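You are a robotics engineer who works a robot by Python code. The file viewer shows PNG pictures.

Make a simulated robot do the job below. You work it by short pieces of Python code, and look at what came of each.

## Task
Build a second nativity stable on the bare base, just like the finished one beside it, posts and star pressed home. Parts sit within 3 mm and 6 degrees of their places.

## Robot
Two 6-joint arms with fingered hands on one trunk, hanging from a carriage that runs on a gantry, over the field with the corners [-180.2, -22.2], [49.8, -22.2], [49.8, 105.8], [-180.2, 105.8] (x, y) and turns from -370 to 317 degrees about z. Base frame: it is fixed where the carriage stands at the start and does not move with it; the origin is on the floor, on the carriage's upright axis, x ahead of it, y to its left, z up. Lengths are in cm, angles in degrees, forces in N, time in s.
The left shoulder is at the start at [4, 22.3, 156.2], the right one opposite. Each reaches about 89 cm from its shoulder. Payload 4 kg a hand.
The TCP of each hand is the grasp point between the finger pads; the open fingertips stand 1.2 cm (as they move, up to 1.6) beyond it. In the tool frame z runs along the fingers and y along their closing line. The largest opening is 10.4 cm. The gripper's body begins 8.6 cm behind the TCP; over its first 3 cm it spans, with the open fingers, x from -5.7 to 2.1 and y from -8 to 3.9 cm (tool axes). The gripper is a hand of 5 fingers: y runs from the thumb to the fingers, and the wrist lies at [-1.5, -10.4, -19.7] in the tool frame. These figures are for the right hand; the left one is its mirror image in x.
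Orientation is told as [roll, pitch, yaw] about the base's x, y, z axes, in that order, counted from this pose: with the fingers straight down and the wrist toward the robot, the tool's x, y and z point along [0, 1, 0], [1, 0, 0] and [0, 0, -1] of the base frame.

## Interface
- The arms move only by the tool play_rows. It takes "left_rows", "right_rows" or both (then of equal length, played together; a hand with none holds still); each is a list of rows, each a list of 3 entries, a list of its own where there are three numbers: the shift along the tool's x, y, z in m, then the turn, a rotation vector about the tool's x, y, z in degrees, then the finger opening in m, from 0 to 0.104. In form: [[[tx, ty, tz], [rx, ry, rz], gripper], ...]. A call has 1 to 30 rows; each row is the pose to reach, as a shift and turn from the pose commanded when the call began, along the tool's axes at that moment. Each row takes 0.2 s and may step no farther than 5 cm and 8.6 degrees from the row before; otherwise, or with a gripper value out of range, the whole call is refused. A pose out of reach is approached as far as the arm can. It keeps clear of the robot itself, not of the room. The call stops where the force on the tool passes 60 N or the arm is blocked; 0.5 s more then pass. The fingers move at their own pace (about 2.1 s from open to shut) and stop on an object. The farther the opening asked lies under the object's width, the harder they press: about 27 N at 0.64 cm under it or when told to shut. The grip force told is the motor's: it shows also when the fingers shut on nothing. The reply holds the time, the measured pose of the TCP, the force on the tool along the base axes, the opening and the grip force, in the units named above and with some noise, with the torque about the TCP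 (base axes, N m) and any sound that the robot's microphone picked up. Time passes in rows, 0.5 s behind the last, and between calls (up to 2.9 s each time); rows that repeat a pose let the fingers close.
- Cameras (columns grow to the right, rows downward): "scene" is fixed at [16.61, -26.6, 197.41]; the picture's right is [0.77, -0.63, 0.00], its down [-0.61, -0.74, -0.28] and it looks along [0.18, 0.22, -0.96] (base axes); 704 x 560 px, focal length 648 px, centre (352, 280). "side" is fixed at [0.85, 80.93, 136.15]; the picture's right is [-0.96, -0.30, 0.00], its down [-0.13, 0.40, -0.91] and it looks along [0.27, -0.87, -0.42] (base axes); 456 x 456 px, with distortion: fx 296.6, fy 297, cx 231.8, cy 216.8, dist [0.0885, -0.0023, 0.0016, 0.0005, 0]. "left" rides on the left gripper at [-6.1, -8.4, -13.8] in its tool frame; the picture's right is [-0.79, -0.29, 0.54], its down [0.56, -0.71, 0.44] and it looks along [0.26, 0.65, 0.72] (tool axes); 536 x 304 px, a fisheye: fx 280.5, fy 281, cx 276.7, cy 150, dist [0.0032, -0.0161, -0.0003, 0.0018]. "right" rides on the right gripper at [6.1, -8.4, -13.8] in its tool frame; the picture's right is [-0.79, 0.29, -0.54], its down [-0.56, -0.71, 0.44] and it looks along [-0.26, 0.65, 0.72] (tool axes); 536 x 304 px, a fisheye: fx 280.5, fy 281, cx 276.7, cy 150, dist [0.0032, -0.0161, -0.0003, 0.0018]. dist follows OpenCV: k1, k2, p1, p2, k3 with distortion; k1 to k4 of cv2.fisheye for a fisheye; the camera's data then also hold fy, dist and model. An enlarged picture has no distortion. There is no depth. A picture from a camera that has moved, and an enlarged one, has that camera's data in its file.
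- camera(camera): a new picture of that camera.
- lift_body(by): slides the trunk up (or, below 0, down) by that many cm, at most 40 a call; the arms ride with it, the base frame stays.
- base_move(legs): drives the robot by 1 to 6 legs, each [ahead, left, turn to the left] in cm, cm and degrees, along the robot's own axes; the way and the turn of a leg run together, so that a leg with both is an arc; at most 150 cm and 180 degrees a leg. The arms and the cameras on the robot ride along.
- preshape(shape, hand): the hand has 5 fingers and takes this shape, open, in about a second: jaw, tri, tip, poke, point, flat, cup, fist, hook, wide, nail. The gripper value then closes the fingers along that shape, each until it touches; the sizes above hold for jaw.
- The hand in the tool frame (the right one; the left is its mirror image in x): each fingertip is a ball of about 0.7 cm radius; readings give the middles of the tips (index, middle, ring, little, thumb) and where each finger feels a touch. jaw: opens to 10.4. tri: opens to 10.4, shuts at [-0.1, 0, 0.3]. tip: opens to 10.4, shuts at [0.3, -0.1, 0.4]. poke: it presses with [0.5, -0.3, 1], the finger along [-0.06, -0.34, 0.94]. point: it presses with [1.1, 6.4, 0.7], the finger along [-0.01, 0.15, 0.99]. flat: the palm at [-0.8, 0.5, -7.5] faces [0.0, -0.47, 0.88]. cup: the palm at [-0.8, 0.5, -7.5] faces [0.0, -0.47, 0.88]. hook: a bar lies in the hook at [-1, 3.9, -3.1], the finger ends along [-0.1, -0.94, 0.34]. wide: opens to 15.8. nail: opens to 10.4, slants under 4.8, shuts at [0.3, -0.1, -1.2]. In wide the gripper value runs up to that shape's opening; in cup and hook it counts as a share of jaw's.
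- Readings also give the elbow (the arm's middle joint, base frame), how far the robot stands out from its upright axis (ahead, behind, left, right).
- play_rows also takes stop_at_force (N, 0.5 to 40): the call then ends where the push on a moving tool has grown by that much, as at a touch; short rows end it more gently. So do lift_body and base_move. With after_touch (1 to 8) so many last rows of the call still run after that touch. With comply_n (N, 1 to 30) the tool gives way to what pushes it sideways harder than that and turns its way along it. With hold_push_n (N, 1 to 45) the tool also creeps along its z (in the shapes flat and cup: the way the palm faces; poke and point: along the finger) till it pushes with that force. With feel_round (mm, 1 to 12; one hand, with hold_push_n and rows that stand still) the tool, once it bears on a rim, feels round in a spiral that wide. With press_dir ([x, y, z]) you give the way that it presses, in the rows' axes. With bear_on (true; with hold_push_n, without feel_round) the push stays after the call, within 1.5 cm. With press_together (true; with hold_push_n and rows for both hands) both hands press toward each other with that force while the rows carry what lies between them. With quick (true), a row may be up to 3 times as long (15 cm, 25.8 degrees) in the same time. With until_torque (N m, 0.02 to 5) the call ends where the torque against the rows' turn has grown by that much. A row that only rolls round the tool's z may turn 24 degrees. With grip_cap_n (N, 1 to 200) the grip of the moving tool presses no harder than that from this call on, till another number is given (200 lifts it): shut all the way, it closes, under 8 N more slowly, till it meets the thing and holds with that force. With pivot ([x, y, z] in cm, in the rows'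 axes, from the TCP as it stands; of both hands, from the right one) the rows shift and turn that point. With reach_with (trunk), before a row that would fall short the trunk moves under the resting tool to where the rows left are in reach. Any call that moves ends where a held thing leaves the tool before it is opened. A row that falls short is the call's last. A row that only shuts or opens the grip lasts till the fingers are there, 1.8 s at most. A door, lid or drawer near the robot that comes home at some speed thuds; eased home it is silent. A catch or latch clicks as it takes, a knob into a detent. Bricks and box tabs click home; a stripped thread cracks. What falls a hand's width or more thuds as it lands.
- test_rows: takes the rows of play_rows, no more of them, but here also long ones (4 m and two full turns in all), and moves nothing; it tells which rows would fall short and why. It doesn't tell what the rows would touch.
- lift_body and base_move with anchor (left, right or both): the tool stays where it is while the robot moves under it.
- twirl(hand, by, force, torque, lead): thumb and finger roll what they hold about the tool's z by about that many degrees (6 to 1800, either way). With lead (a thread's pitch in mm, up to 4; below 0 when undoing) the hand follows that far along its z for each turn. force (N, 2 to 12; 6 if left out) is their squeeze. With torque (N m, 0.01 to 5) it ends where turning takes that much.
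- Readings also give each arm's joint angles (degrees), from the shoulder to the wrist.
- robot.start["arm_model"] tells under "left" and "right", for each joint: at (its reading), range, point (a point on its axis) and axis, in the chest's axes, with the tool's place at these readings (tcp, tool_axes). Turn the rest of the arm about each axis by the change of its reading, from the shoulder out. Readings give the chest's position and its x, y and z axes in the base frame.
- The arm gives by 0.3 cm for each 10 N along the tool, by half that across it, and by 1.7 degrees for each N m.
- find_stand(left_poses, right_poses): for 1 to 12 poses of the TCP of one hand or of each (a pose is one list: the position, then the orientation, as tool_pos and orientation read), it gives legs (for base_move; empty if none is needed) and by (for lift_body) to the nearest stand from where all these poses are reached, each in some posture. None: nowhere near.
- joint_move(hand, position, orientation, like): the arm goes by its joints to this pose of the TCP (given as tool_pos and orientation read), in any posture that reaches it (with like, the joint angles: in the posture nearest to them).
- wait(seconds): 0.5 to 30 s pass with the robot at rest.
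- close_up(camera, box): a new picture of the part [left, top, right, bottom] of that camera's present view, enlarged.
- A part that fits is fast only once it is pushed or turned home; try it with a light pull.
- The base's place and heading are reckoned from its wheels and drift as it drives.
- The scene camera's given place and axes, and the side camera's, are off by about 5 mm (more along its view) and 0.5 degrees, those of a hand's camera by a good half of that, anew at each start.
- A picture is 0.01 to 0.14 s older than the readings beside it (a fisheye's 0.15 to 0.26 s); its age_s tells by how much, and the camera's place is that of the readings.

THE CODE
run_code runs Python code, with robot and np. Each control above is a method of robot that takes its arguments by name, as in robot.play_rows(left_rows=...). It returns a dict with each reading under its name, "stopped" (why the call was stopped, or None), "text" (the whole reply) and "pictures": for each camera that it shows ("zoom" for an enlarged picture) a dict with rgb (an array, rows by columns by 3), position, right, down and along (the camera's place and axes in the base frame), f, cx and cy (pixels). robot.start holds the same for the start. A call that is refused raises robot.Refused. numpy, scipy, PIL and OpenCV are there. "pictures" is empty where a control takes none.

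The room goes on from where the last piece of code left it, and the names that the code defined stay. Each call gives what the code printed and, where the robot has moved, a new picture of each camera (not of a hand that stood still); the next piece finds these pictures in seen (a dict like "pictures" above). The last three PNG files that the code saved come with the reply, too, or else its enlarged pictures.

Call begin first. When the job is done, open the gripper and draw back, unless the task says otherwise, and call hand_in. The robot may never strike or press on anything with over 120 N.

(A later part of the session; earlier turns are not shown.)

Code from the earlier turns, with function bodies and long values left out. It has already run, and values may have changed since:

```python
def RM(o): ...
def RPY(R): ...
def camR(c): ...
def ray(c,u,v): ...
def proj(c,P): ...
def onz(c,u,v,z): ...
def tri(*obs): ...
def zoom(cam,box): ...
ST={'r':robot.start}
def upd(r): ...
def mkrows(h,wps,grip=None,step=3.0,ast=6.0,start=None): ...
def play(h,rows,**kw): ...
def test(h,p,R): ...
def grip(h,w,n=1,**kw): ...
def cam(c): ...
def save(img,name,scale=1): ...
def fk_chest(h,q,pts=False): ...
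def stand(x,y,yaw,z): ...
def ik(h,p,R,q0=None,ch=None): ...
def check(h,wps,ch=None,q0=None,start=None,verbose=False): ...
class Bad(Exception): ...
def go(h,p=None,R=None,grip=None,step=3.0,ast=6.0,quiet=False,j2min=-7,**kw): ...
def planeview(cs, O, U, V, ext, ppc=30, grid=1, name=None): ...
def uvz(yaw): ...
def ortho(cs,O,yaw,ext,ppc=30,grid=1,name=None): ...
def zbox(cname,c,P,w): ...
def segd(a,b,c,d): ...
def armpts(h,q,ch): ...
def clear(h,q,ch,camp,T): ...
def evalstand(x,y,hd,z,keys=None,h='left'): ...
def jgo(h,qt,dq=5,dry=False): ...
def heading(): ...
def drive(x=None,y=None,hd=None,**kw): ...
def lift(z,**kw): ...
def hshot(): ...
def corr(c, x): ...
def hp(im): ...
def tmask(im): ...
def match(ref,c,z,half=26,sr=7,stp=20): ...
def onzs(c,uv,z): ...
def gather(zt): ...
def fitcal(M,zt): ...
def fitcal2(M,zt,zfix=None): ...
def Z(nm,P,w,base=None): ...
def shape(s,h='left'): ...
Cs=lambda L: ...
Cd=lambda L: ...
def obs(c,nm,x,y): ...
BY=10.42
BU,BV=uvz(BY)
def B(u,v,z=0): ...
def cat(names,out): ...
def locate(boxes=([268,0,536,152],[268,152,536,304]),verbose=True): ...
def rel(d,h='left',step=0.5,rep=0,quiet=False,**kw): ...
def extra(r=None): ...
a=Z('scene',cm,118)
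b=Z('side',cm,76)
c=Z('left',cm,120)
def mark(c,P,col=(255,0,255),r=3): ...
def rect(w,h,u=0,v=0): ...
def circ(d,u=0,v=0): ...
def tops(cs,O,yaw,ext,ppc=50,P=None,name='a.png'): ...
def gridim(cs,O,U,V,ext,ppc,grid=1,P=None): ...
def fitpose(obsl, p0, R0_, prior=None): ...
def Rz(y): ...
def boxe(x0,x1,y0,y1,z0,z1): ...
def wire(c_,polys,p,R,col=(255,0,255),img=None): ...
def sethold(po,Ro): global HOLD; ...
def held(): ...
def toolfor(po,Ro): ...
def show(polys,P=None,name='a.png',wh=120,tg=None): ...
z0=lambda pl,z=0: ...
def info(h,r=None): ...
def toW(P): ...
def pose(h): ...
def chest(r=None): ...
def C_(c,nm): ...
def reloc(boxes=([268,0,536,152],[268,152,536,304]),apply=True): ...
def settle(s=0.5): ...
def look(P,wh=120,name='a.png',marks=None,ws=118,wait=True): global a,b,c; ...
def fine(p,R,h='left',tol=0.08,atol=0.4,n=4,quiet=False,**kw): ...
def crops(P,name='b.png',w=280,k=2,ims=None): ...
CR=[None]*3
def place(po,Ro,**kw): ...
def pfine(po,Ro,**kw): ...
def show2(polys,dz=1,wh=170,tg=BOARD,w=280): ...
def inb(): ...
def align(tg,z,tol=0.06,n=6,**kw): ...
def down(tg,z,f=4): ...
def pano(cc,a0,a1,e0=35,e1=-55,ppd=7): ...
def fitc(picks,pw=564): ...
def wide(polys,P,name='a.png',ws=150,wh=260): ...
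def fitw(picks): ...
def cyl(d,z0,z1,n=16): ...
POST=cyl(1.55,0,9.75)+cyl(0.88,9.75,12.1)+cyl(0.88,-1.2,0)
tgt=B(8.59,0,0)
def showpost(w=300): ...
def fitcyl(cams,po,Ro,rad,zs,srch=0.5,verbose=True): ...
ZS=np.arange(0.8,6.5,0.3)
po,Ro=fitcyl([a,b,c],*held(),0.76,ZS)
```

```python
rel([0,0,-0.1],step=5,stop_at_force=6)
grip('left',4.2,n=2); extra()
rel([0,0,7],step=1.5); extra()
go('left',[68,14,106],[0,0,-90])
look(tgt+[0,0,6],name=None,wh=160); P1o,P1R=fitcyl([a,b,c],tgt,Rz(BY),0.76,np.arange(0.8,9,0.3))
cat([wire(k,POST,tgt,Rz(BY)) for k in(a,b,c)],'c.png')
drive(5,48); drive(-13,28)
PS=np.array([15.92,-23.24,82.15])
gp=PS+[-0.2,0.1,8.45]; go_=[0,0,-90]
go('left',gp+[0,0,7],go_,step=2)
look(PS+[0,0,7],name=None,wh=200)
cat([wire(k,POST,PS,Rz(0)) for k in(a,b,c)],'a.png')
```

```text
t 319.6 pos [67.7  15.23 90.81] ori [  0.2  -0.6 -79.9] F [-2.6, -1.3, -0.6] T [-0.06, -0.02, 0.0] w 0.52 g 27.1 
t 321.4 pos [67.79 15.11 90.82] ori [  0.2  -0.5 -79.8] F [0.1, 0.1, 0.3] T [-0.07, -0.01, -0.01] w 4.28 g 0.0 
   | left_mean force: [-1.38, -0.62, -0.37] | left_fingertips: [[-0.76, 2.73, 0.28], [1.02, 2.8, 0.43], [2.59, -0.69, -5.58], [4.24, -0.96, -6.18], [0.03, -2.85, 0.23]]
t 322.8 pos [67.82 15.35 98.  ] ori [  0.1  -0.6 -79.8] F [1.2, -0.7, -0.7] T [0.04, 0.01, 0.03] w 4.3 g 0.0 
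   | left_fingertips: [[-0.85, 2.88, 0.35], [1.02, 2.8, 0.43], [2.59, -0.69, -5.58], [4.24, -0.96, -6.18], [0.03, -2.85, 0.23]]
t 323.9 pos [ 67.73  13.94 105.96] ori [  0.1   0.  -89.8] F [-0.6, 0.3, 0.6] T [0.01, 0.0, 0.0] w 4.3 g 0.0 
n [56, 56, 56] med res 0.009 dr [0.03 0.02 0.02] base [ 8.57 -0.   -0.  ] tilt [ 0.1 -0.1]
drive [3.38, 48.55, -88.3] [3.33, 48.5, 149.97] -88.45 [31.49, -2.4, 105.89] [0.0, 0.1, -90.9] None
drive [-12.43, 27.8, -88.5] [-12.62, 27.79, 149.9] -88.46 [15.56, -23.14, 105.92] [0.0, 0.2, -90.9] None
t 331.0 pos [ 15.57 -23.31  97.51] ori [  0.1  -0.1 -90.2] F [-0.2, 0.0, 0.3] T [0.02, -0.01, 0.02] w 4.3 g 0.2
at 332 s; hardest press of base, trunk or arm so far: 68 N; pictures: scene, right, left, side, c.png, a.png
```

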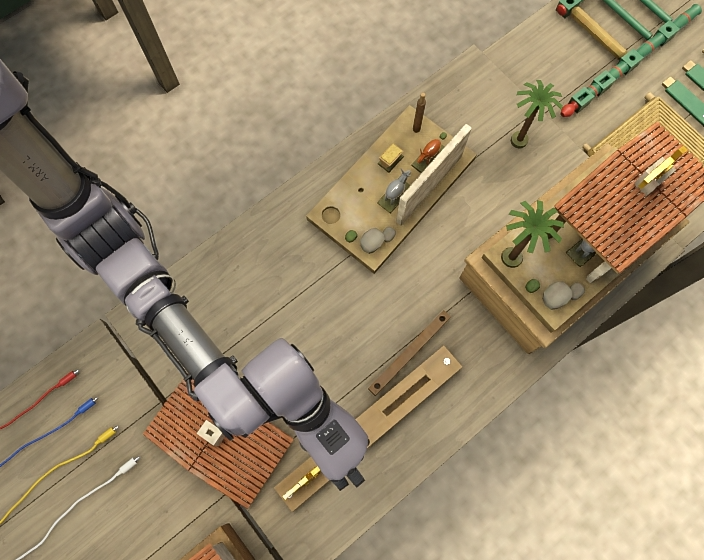

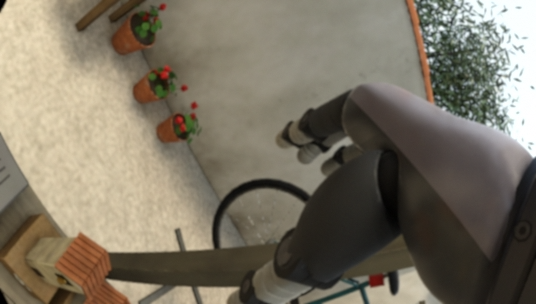

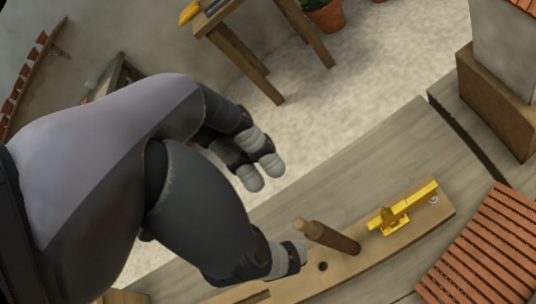

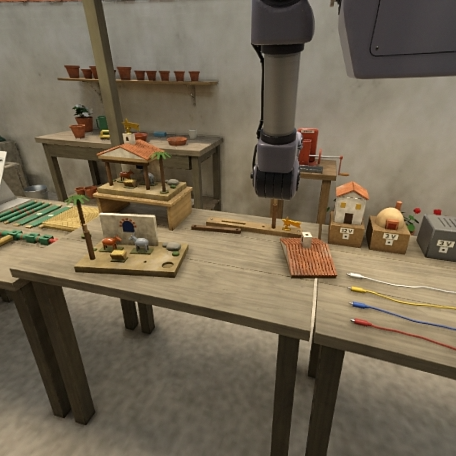

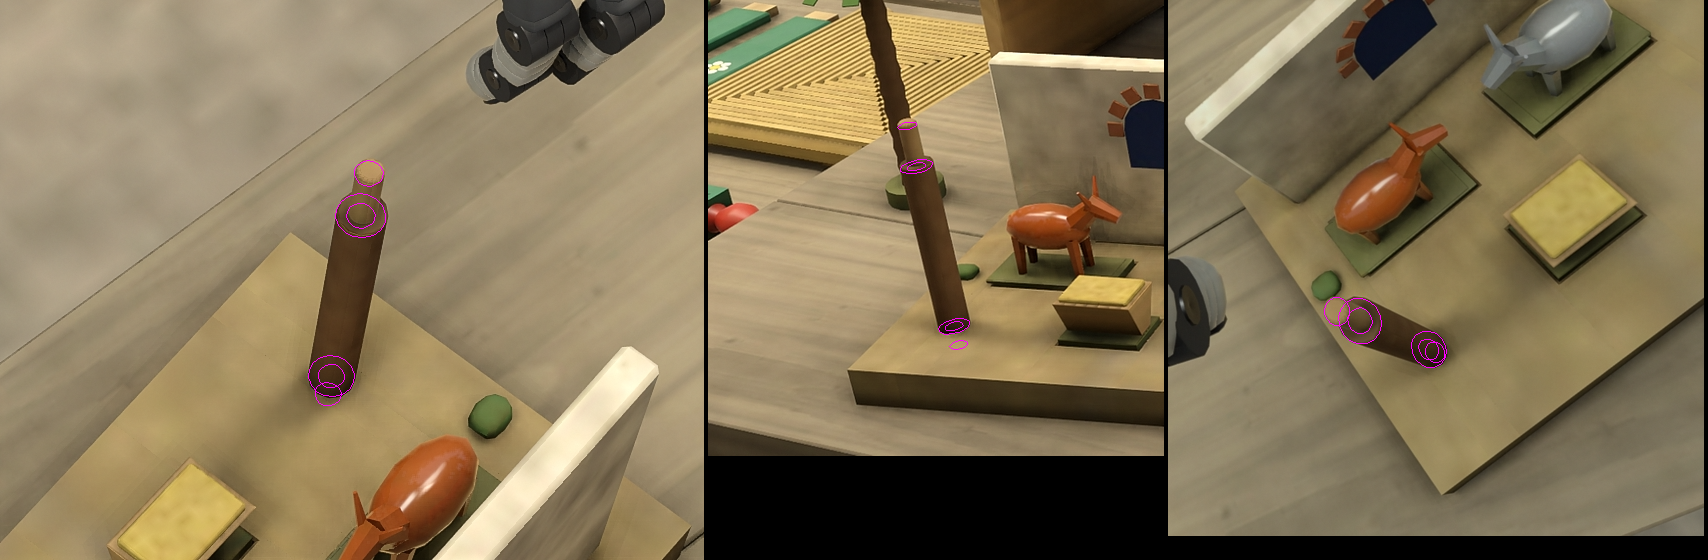

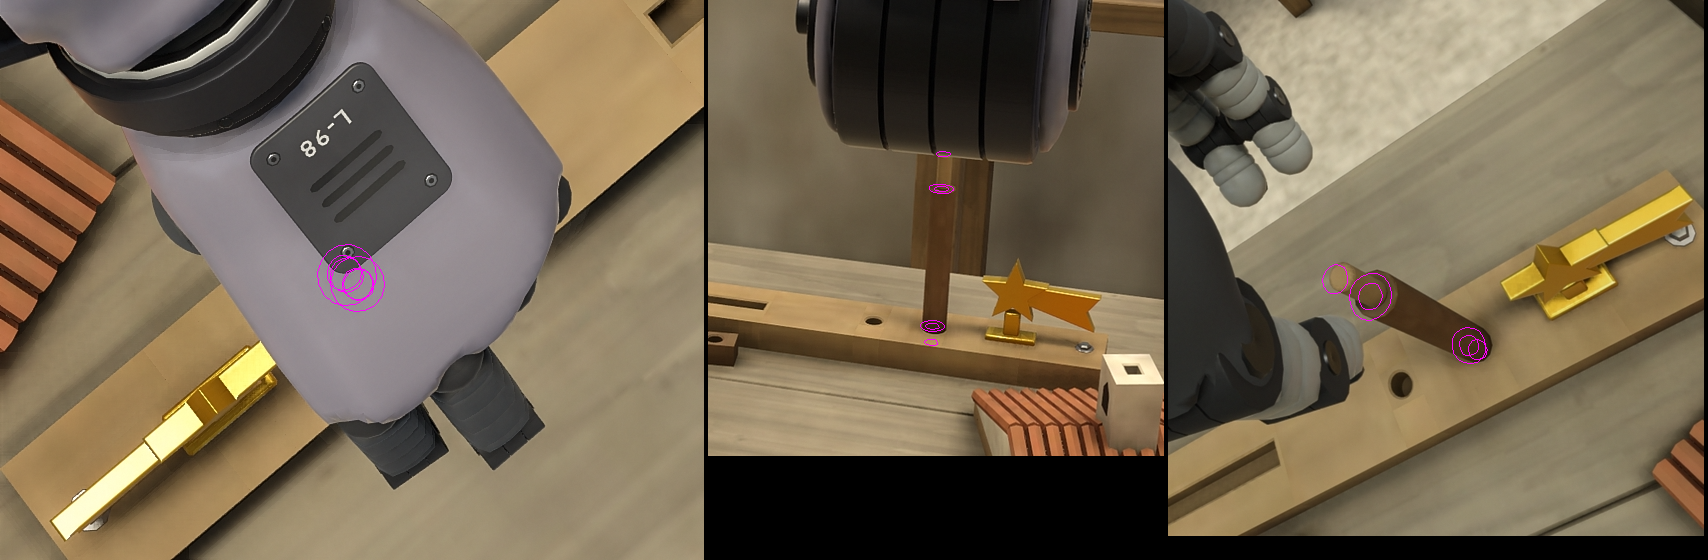

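```python
po,Ro=fitcyl([b,c],PS,Rz(0),0.77,np.arange(0.8,9,0.3)); print(po,Ro[:,2])
PS=po; gp=po+Ro[:,2]*8.45+[-0.22,-0.05,0]
go('left',gp+[0,0,1],go_,step=2,stop_at_force=4)
fine(gp,go_,tol=0.12,n=6); extra()
grip('left',0,n=2,grip_cap_n=15); settle(); extra()
sethold(PS,Rz(0))
rel([0,0,0.9],step=0.9,stop_at_force=12); extra()
if not ST['r']['stopped']: rel([0,0,2.2],step=1.1,stop_at_force=12); extra()
look(held()[0]+[0,0,5],name=None,wh=160); po,Ro=held()
cat([wire(k,POST,po,Ro) for k in(b,c)],'a.png')
```

```text
n [56, 55] med res 0.005 dr [-0.    0.02] base [-49.71 -28.69  -0.07] tilt [-0.2  0.5]
[ 15.87 -23.48  82.15] [-0.    0.01  1.  ]
t 334.4 pos [ 15.81 -23.17  91.58] ori [  0.   -0.1 -89.7] F [0.5, -0.3, 0.7] T [-0.01, -0.03, 0.0] w 4.3 g 0.1 
t 334.9 pos [ 15.63 -23.5   90.67] ori [  0.   -0.1 -89.7] F [-0.4, -0.2, 0.6] T [0.03, 0.02, -0.01] w 4.3 g 0.1 
   | left_fingertips: [[-0.85, 2.88, 0.35], [1.02, 2.8, 0.43], [2.59, -0.69, -5.58], [4.24, -0.96, -6.18], [0.03, -2.85, 0.23]]
t 337.2 pos [ 15.63 -23.5   90.63] ori [  0.   -0.1 -89.7] F [-0.6, 0.3, 0.9] T [0.01, 0.01, -0.02] w 0.94 g 11.0 
   | left_mean force: [-0.11, -0.04, 0.7] | left_fingertips: [[-0.68, 1.5, 0.4], [1.05, 0.92, 0.38], [2.65, -0.64, -6.38], [4.25, -0.91, -6.7], [0.04, -1.06, 0.3]] | left_touch: [[-0.41, 0.95, 0.34], [0.61, 0.61, 0.25], -, -, [-0.12, -0.5, 0.31]]
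hold [ 0.24 -0.03  8.49]
t 338.6 pos [ 15.8  -23.43  91.51] ori [ -0.   -0.2 -89.7] F [1.1, -0.1, 0.4] T [-0.01, -0.01, -0.01] w 0.85 g 10.5 
   | left_fingertips: [[-0.68, 1.5, 0.4], [1.05, 0.92, 0.38], [2.71, -0.54, -6.48], [4.32, -0.82, -7.08], [0.04, -1.06, 0.3]] | left_touch: [[-0.41, 1.0, 0.29], [0.52, 0.55, 0.37], -, -, [-0.07, -0.53, 0.3]]
t 339.9 pos [ 15.78 -23.65  93.88] ori [ -0.   -0.2 -89.7] F [-0.1, 0.2, 0.7] T [0.01, 0.03, -0.02] w 0.93 g 10.7 
   | left_fingertips: [[-0.72, 1.37, 0.29], [1.05, 0.92, 0.38], [2.74, -0.4, -6.6], [4.27, -0.71, -7.07], [-0.04, -1.07, 0.23]] | left_touch: [[-0.34, 1.02, 0.26], [0.59, 0.55, 0.41], -, -, [-0.11, -0.54, 0.22]]
at 340 s; hardest press of base, trunk or arm so far: 68 N; pictures: scene, left, side, a.png
```

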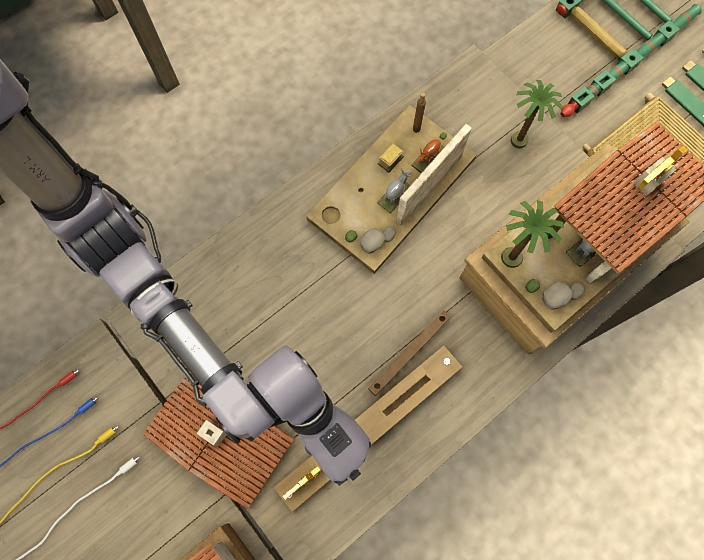

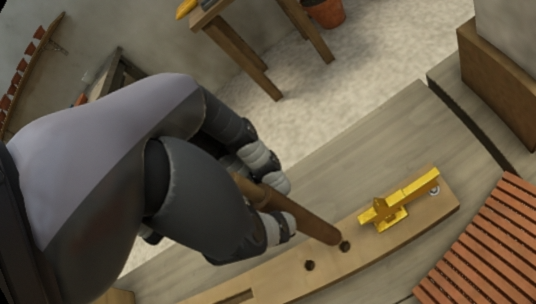

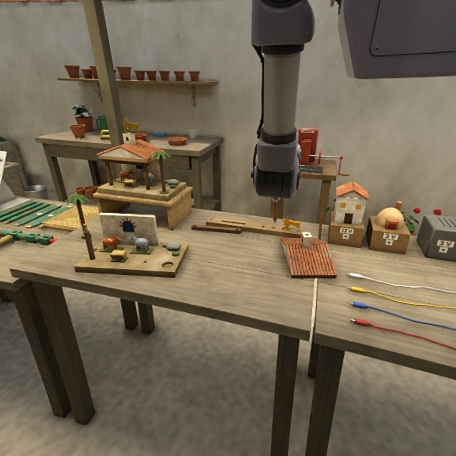

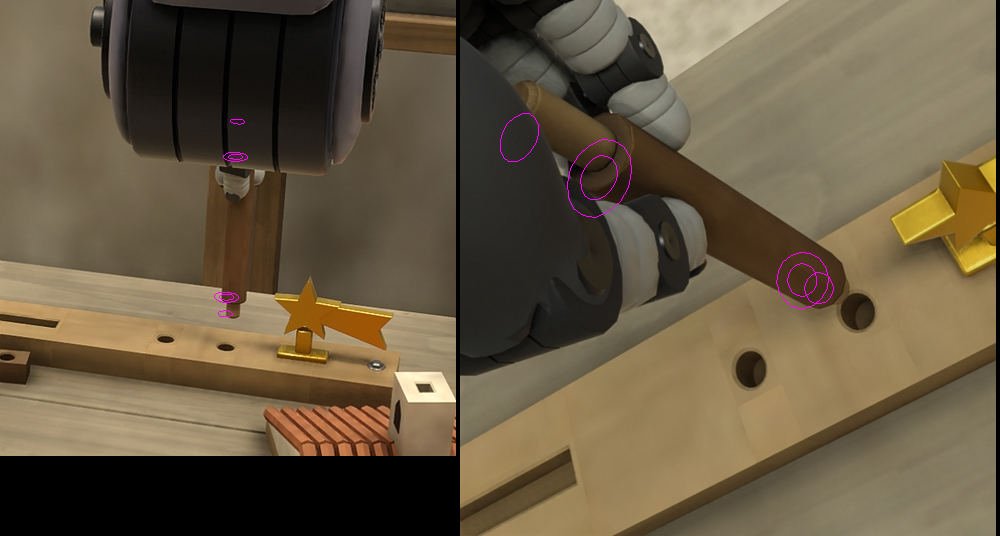

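```python
po,Ro=held(); sethold(po+[-0.45,0,0],Ro)
go('left',[16,-22,107],None,step=2.5)
drive(2,48); drive(23,61)
tgt=B(-8.59,0,0)
place(tgt+[0,0,12],Rz(BY),step=2,ast=3)
place(tgt+[0,0,2.5],Rz(BY),step=2); extra()
showpost(); po,Ro=fitcyl([a,b,c],*held(),0.77,ZS,srch=0.7);po,Ro=fitcyl([a,b,c],po,Ro,0.77,ZS)
```

```text
hold [-0.21 -0.03  8.49]
t 342.1 pos [ 15.82 -22.02 106.86] ori [ -0.   -0.2 -89.7] F [-0.1, 0.4, -0.1] T [0.0, -0.02, 0.01] w 0.88 g 12.1 
drive [2.43, 48.09, -88.4] [1.95, 48.09, 149.83] -88.38 [30.51, -1.49, 106.93] [0.0, -0.1, -89.6] None
drive [23.46, 61.03, -88.4] [22.88, 61.01, 149.79] -88.38 [51.6, 11.53, 106.81] [0.0, -0.1, -89.6] None
t 347.9 pos [ 51.18  12.07 102.81] ori [  0.2  -0.3 -79.2] F [0.4, 0.3, 0.8] T [0.0, -0.01, -0.01] w 0.79 g 10.7 
t 349.3 pos [51.62 12.18 93.09] ori [ -0.3   0.3 -79.3] F [0.1, -0.3, -0.3] T [0.0, 0.01, 0.02] w 0.8 g 10.8 
   | left_fingertips: [[-0.73, 1.32, 0.39], [1.05, 0.92, 0.38], [2.74, -0.4, -6.6], [4.27, -0.71, -7.07], [-0.02, -1.04, 0.36]] | left_touch: [[-0.37, 0.93, 0.23], [0.56, 0.56, 0.39], -, -, [-0.11, -0.61, 0.27]]
held at [-8.36 -0.01  2.42] [ 0.4  0.3 -0. ]
n [31, 38, 34] med res 0.005 dr [ 0.02 -0.01  0.01] base [-8.33  0.1   2.42] tilt [ 0.9 -2.9]
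n [31, 38, 34] med res 0.006 dr [ 0.02 -0.01  0.01] base [-8.33  0.1   2.42] tilt [ 0.9 -2.8]
at 350 s; hardest press of base, trunk or arm so far: 68 N; pictures: scene, right, left, side, a.png, b.png
```

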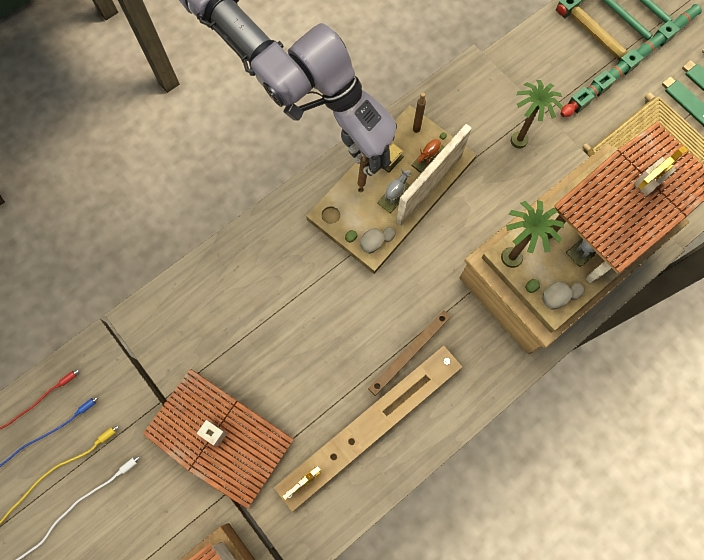

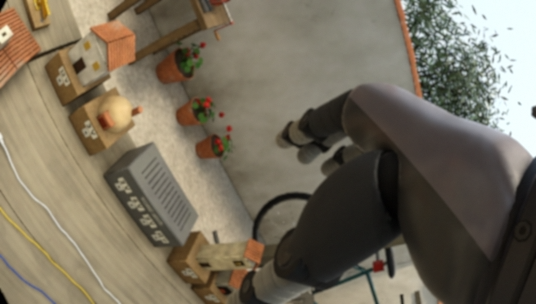

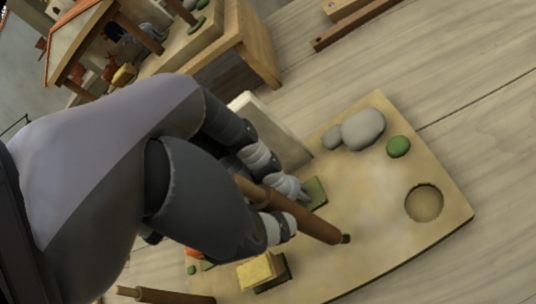

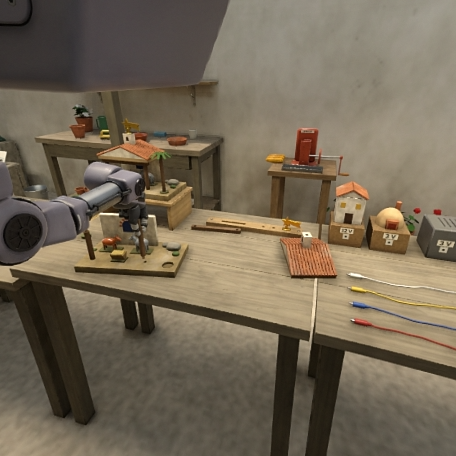

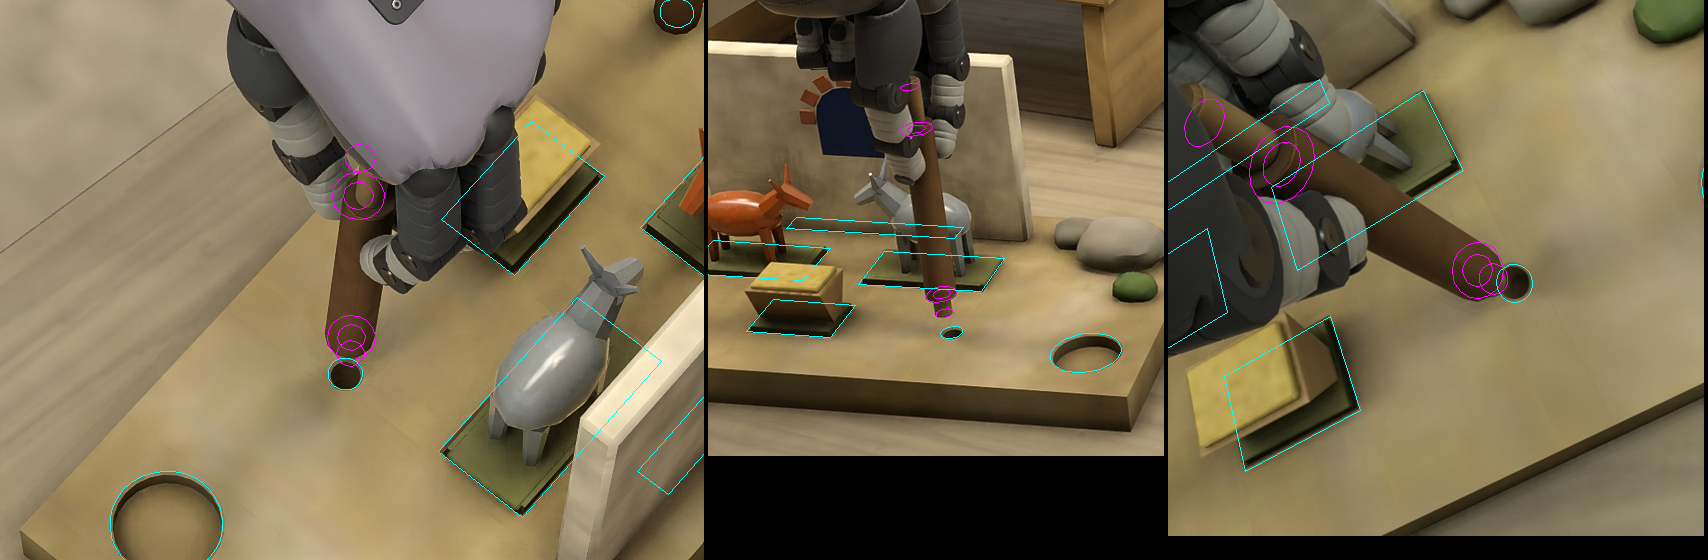

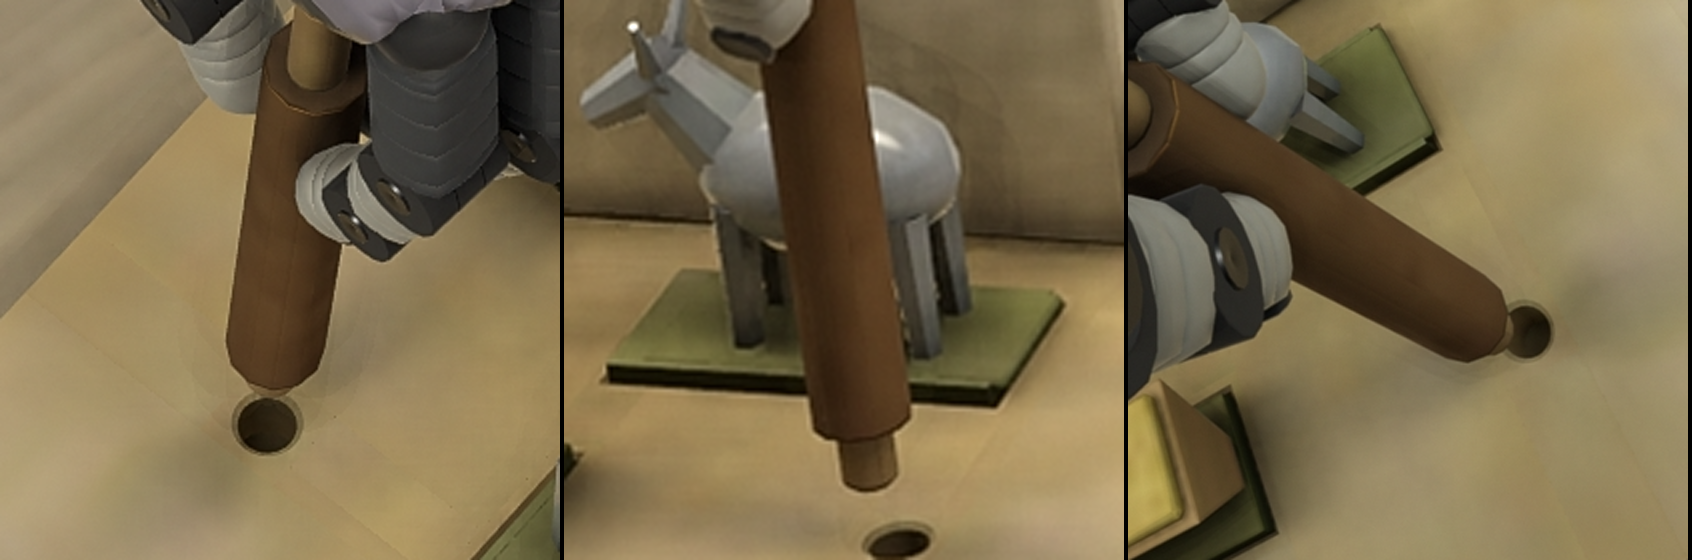

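```python
o,d=ray(CR[1],862,422); t=np.linalg.lstsq(np.c_[Ro[:,2],-d],o-po,rcond=None)[0]; print(t[0]); po=po+Ro[:,2]*t[0]
sethold(po,Ro)
place(tgt+[0,0,1.9],Rz(BY),step=2,ast=2)
look(held()[0]+[0,0,4],name=None,wh=160); po,Ro=fitcyl([a,b,c],*held(),0.77,ZS); sethold(po,Ro)
align(tgt,1.5,n=8,tol=0.06)
r=down(tgt,0.85,f=4); settle(); extra()
showpost(); po,Ro=fitcyl([a,b,c],*held(),0.76,ZS)
```

```text
-0.08909323970505986
hold [-0.19 -0.14  8.58]
t 350.6 pos [50.96 12.46 92.76] ori [  0.8  -2.4 -79.3] F [-1.0, -0.7, 0.8] T [0.01, -0.04, 0.0] w 0.8 g 10.0 
n [30, 38, 34] med res 0.009 dr [ 0.02 -0.    0.02] base [-8.76 -0.03  1.95] tilt [ 0.1 -0.1]
hold [-0.17 -0.03  8.58]
aligned 7 [-8.7  -0.01  1.47]
t 355.9 pos [51.18 12.63 91.82] ori [  0.8  -2.5 -79.3] F [0.4, 0.5, -0.2] T [0.01, -0.02, 0.0] w 0.81 g 10.5 
  at [-8.5   0.09  1.02]
   | left_mean force: [-0.12, -0.1, 0.16] | left_fingertips: [[-0.75, 1.29, 0.31], [1.05, 0.92, 0.38], [2.74, -0.4, -6.6], [4.27, -0.71, -7.07], [-0.02, -1.04, 0.36]] | left_touch: [[-0.4, 0.9, 0.3], [0.62, 0.51, 0.36], -, -, [-0.09, -0.56, 0.31]]
held at [-8.5   0.11  1.02] [ 0. -0. -0.]
n [31, 33, 35] med res 0.004 dr [0.03 0.05 0.03] base [-8.63  0.06  1.02] tilt [0.9 0.5]
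at 357 s; hardest press of base, trunk or arm so far: 68 N; pictures: scene, left, side, a.png, b.png
```

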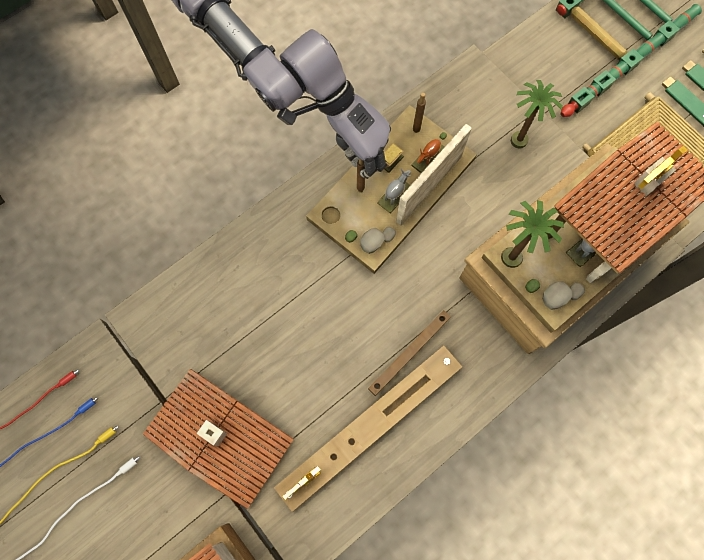

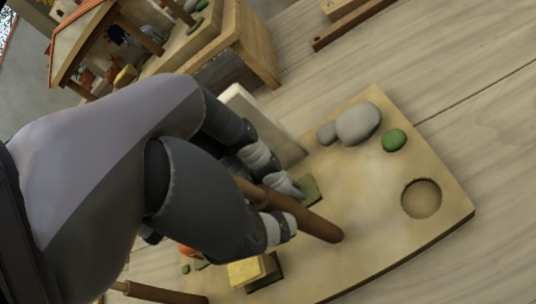

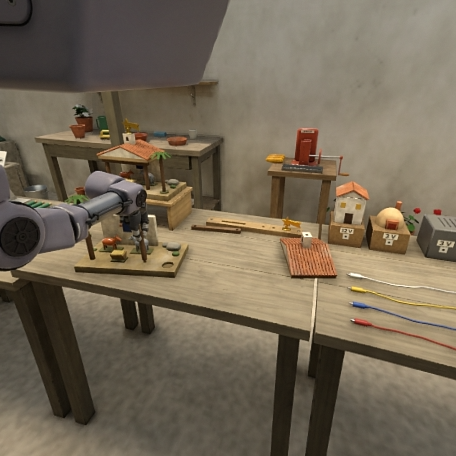

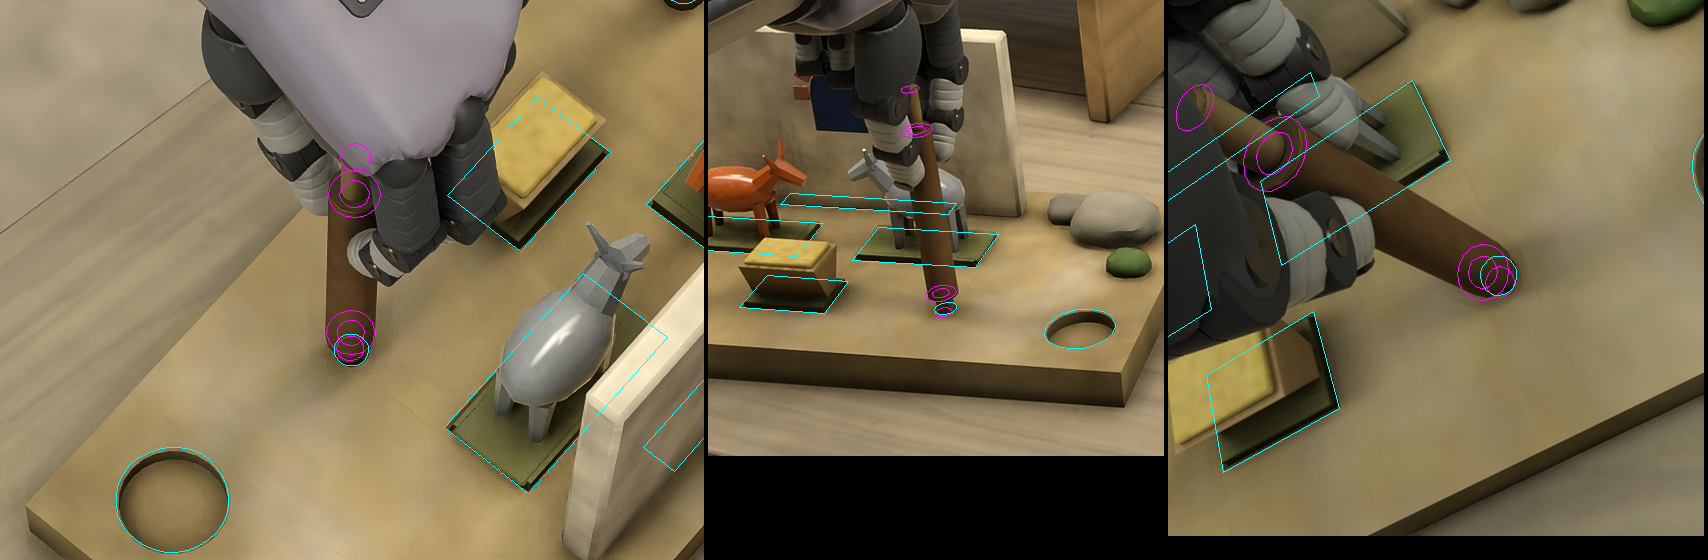

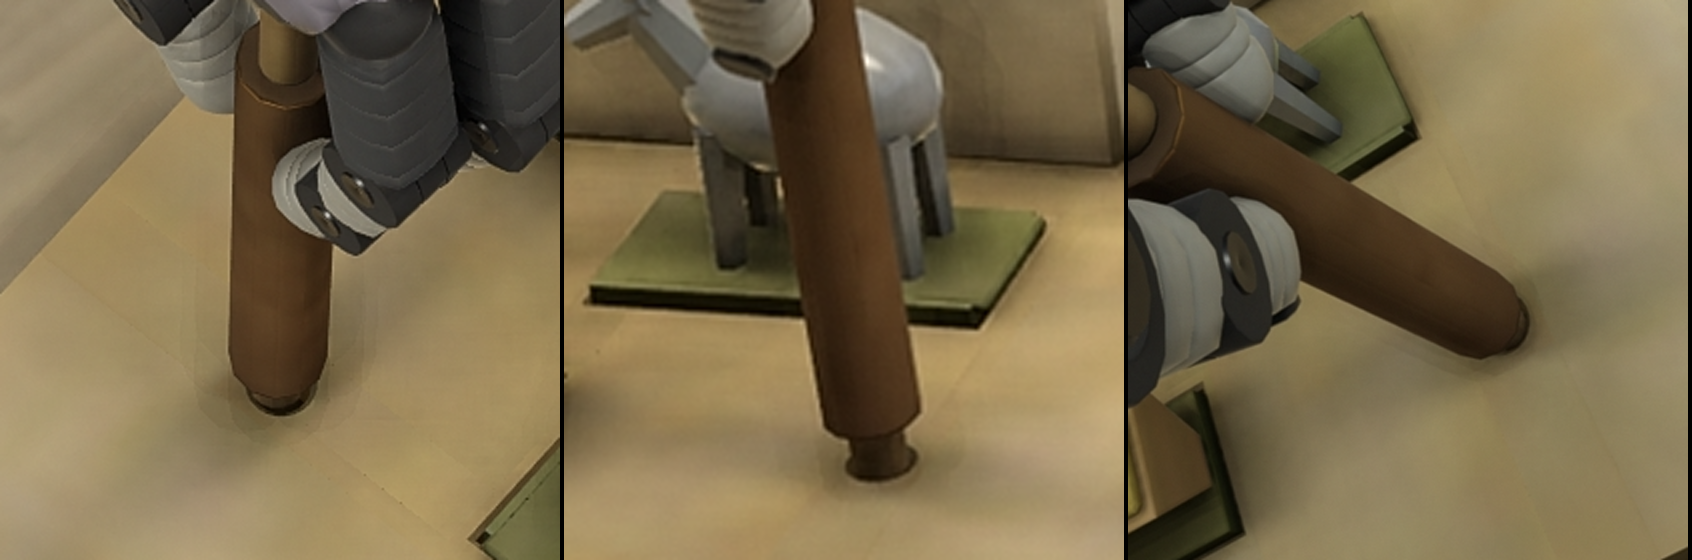

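```python
r=down(tgt,0.55,f=5); extra()
grip('left',0,n=2,grip_cap_n=24)
snap=False
for i in range(6):
    e=tgt-held()[0]; e[2]=-0.25
    r=rel(e*[0.5,0.5,1],step=5,stop_at_force=20); extra(); snap|='snap' in r['text']; r=settle(); snap|='snap' in r['text']; print('   z',inb().round(2),ST['r']['left_mean force'])
    if ST['r']['left_mean force'][2]>9: break
print('snap',snap)
showpost(); po,Ro=fitcyl([a,b,c],*held(),0.76,ZS)
```

```text
t 357.6 pos [51.3  12.46 91.4 ] ori [  0.7  -2.5 -79.3] F [-0.3, 0.3, 0.2] T [-0.01, 0.0, 0.0] w 0.81 g 10.0 
  at [-8.42 -0.1   0.6 ]
   | left_fingertips: [[-0.75, 1.29, 0.31], [1.05, 0.92, 0.38], [2.74, -0.4, -6.6], [4.27, -0.71, -7.07], [-0.02, -1.04, 0.36]] | left_touch: [[-0.39, 0.91, 0.29], [0.54, 0.59, 0.43], -, -, [-0.07, -0.52, 0.28]]
t 358.3 pos [51.29 12.47 91.4 ] ori [  0.8  -2.4 -79.3] F [-0.1, 0.2, -0.3] T [0.04, 0.0, 0.0] w 0.81 g 17.4 
t 359.0 pos [51.05 12.67 91.02] ori [  0.8  -2.3 -79.3] F [0.4, 0.6, -0.5] T [0.0, 0.0, 0.01] w 0.81 g 16.6 
   | left_fingertips: [[-0.75, 1.29, 0.31], [1.07, 0.78, 0.37], [2.74, -0.4, -6.6], [4.27, -0.71, -7.07], [-0.03, -0.99, 0.29]] | left_touch: [[-0.34, 1.01, 0.36], [0.65, 0.47, 0.53], -, -, [-0.04, -0.57, 0.34]]
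   z [-8.62  0.19  0.24] [-0.02, -0.31, -0.17]
t 360.1 pos [51.14 12.51 90.88] ori [  0.8  -2.3 -79.3] F [-0.6, 1.2, -0.2] T [0.03, -0.03, 0.0] w 0.81 g 17.0 
   | left_fingertips: [[-0.75, 1.29, 0.31], [1.07, 0.78, 0.37], [2.74, -0.4, -6.6], [4.27, -0.71, -7.07], [-0.03, -0.99, 0.29]] | left_touch: [[-0.36, 1.02, 0.28], [0.63, 0.48, 0.34], -, -, [-0.04, -0.52, 0.3]]
   z [-8.55  0.01  0.08] [0.27, 0.5, 0.18]
t 361.3 pos [51.16 12.42 90.56] ori [  0.8  -2.5 -79.3] F [-0.1, 2.9, 5.4] T [0.04, -0.02, 0.02] w 0.82 g 23.7 
   | left_fingertips: [[-0.75, 1.29, 0.31], [1.0, 0.75, 0.26], [2.74, -0.4, -6.6], [4.27, -0.71, -7.07], [-0.03, -0.99, 0.29]] | left_touch: [[-0.4, 0.87, 0.24], [0.6, 0.46, 0.55], -, -, [-0.03, -0.6, 0.35]] | heard: snap
   z [-8.55 -0.13 -0.23] [-0.95, 2.3, 4.6]
t 362.3 pos [51.17 12.38 90.54] ori [  1.   -2.7 -79.3] F [0.2, 3.7, 9.8] T [-0.01, -0.05, 0.02] w 0.72 g 24.3 
   | left_fingertips: [[-0.73, 1.18, 0.3], [0.98, 0.78, 0.35], [2.74, -0.4, -6.6], [4.27, -0.71, -7.07], [-0.03, -0.99, 0.29]] | left_touch: [[-0.44, 0.87, 0.34], [0.6, 0.46, 0.64], -, -, [-0.15, -0.66, 0.25]]
   z [-8.53 -0.18 -0.26] [-0.14, 3.5, 9.15]
snap True
held at [-8.53 -0.18 -0.26] [-0.2 -0.2  0. ]
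n [31, 38, 36] med res 0.005 dr [0.03 0.03 0.02] base [-8.62 -0.01 -0.26] tilt [ 0.1 -0.3]
at 363 s; hardest press of base, trunk or arm so far: 68 N; pictures: scene, left, side, a.png, b.png
```

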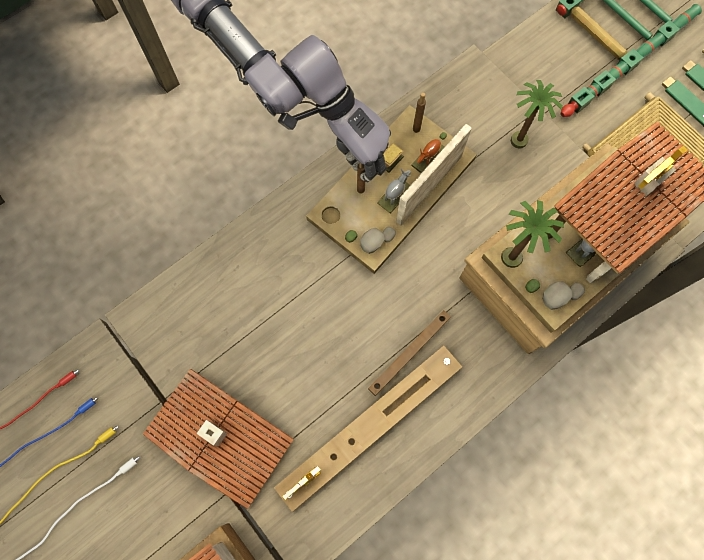

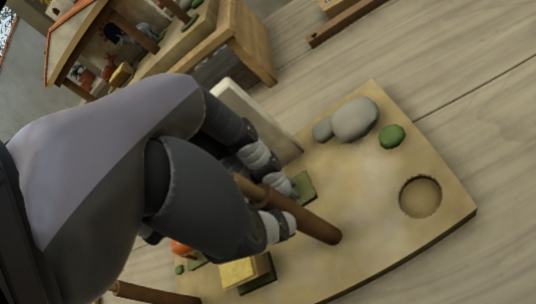

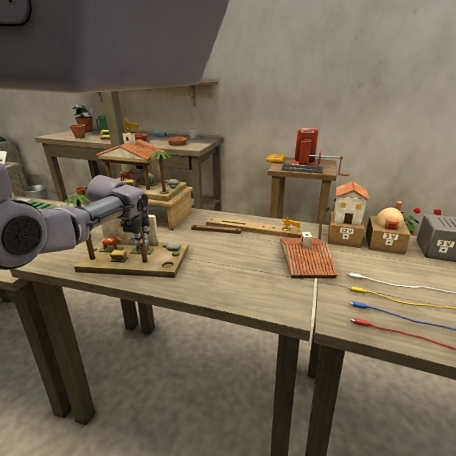

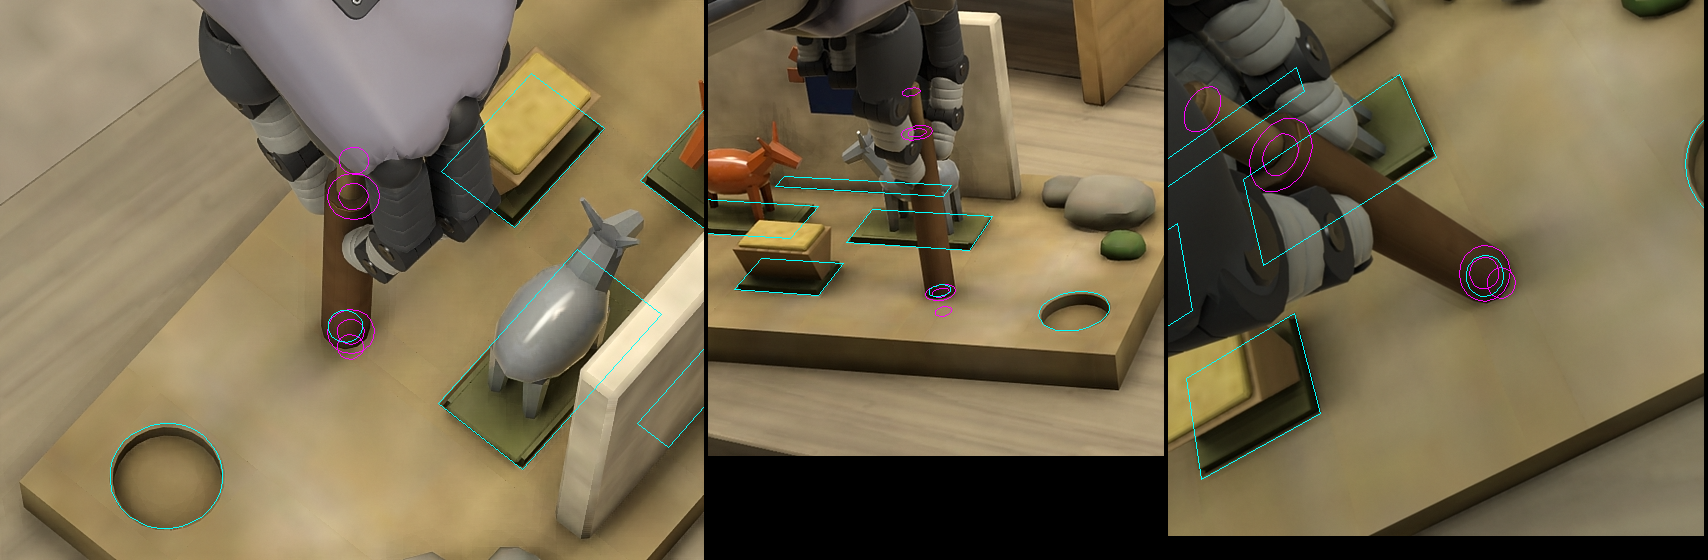

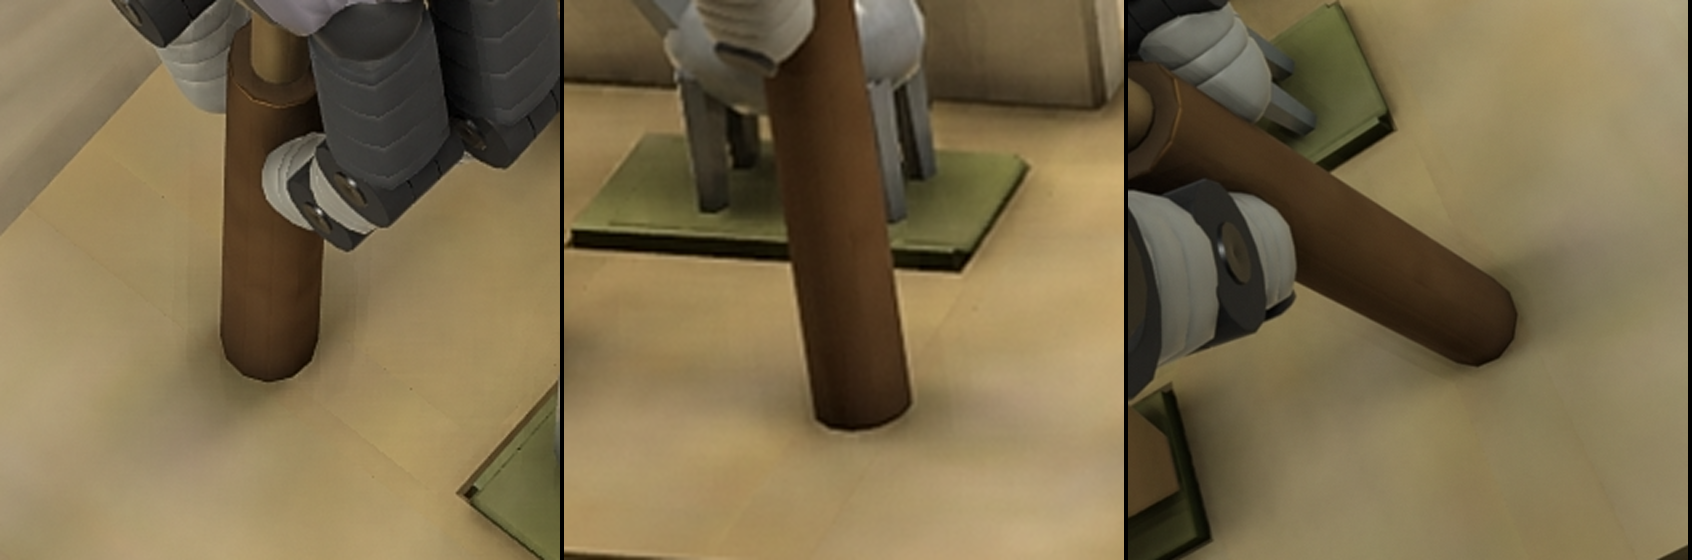

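```python
rel([0,0.05,0.25],step=5); settle(); print('   z',inb().round(2),ST['r']['left_mean force'])
for i in range(5):
    if ST['r']['left_mean force'][2]<-1.8: break
    rel([0,0,0.1],step=5,stop_at_force=5,quiet=True); settle(); print('   z',inb().round(2),ST['r']['left_mean force']); extra()
rel([0,0,-0.1],step=5,stop_at_force=6)
grip('left',4.2,n=2); extra()
rel([0,0,7],step=1.5); extra()
go('left',[51,10,106],[0,0,-84])
look(tgt+[0,0,6],name=None,wh=160); P2o,P2R=fitcyl([a,b,c],tgt,Rz(BY),0.77,np.arange(0.8,9,0.3))
cat([wire(k,POST,tgt,Rz(BY)) for k in(a,b,c)],'c.png')
drive(13,33)
BM=np.array([38.0,-17.7,80.05]); BMy=6.39
BEAM=boxe(-9.95,9.95,-0.9,0.9,0,1.6)+[z0(circ(1.2,s*8.585,0),1.6) for s in(1,-1)]
gp=BM+uvz(BMy)[0]*6.8+[0,0,1.4]; go_=[0,0,BMy-90]
grip('left',3.2)
go('left',gp+[0,0,12],go_,step=2); go('left',gp+[0,0,3],go_,step=2)
look(BM+[3,0,1],name=None,wh=240,ws=130)
cat([wire(k,BEAM,BM,Rz(BMy)) for k in(a,b,c)],'a.png')
```

```text
t 363.9 pos [51.15 12.4  90.57] ori [  0.9  -2.6 -79.3] F [0.1, 1.5, 3.9] T [0.0, -0.07, -0.02] w 0.72 g 23.7 
   z [-8.55 -0.14 -0.23] [0.28, 1.27, 3.88]
   z [-8.58 -0.12 -0.21] [0.34, -1.2, -0.02]
   | left_mean force: [0.34, -1.2, -0.02] | left_fingertips: [[-0.71, 1.3, 0.31], [1.02, 0.86, 0.37], [2.74, -0.4, -6.6], [4.27, -0.71, -7.07], [-0.03, -0.99, 0.29]] | left_touch: [[-0.43, 0.95, 0.25], [0.58, 0.61, 0.51], -, -, [0.03, -0.51, 0.35]]
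   z [-8.58 -0.12 -0.21] [-0.23, -0.94, 0.09]
   | left_mean force: [-0.23, -0.94, 0.09] | left_fingertips: [[-0.71, 1.3, 0.31], [1.02, 0.86, 0.37], [2.74, -0.4, -6.6], [4.27, -0.71, -7.07], [-0.03, -0.99, 0.29]] | left_touch: [[-0.3, 0.97, 0.36], [0.64, 0.55, 0.46], -, -, [-0.02, -0.5, 0.31]]
   z [-8.58 -0.09 -0.18] [0.98, -3.74, -3.03]
   | left_mean force: [0.98, -3.74, -3.03] | left_fingertips: [[-0.69, 1.29, 0.25], [1.02, 0.86, 0.37], [2.74, -0.4, -6.6], [4.27, -0.71, -7.07], [-0.04, -0.86, 0.12]] | left_touch: [[-0.43, 0.98, 0.31], [0.62, 0.6, 0.6], -, -, [0.03, -0.5, 0.21]]
t 368.2 pos [51.13 12.42 90.61] ori [  0.8  -2.5 -79.3] F [0.7, -2.5, -0.5] T [-0.02, -0.03, -0.01] w 0.76 g 24.2 
t 370.1 pos [51.11 12.64 90.6 ] ori [  0.8  -2.4 -79.3] F [0.0, -0.3, 0.6] T [-0.01, -0.01, 0.0] w 4.35 g 0.0 
   | left_mean force: [0.7, -0.63, 0.01] | left_fingertips: [[-0.76, 2.76, 0.39], [1.04, 2.82, 0.43], [2.61, -0.69, -5.51], [4.22, -1.0, -6.19], [0.02, -2.87, 0.36]]
t 371.5 pos [51.07 12.65 97.7 ] ori [  0.8  -2.6 -79.3] F [-0.3, 0.1, -0.1] T [-0.01, -0.03, 0.02] w 4.32 g 0.1 
   | left_fingertips: [[-0.76, 2.76, 0.39], [1.04, 2.82, 0.43], [2.61, -0.69, -5.51], [4.22, -1.0, -6.19], [0.02, -2.87, 0.36]]
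t 372.8 pos [ 51.09  10.1  105.93] ori [ -0.2  -0.1 -84.2] F [0.1, -0.1, -0.5] T [0.01, -0.01, -0.02] w 4.3 g 0.1 
n [56, 56, 56] med res 0.009 dr [ 0.02 -0.01 -0.04] base [-8.59  0.01  0.  ] tilt [ 0.1 -0.1]
drive [12.74, 32.73, -88.5] [12.92, 32.93, 149.74] -88.13 [41.22, -18.09, 105.74] [-0.3, -0.1, -84.0] None
t 377.3 pos [ 41.21 -18.13 105.76] ori [ -0.3  -0.1 -84. ] F [-0.7, 0.0, 0.4] T [-0.01, -0.02, 0.03] w 3.15 g 0.0 
t 379.2 pos [ 44.75 -16.99  93.61] ori [ -0.3   0.1 -83.5] F [0.3, -0.3, -0.2] T [-0.03, -0.01, -0.02] w 3.15 g 0.1 
t 380.6 pos [ 44.96 -16.91  84.42] ori [  0.4   0.  -83.5] F [0.2, -0.2, 0.9] T [-0.02, -0.01, -0.03] w 3.15 g 0.1
at 381 s; hardest press of base, trunk or arm so far: 68 N; pictures: scene, right, left, side, c.png, a.png
```

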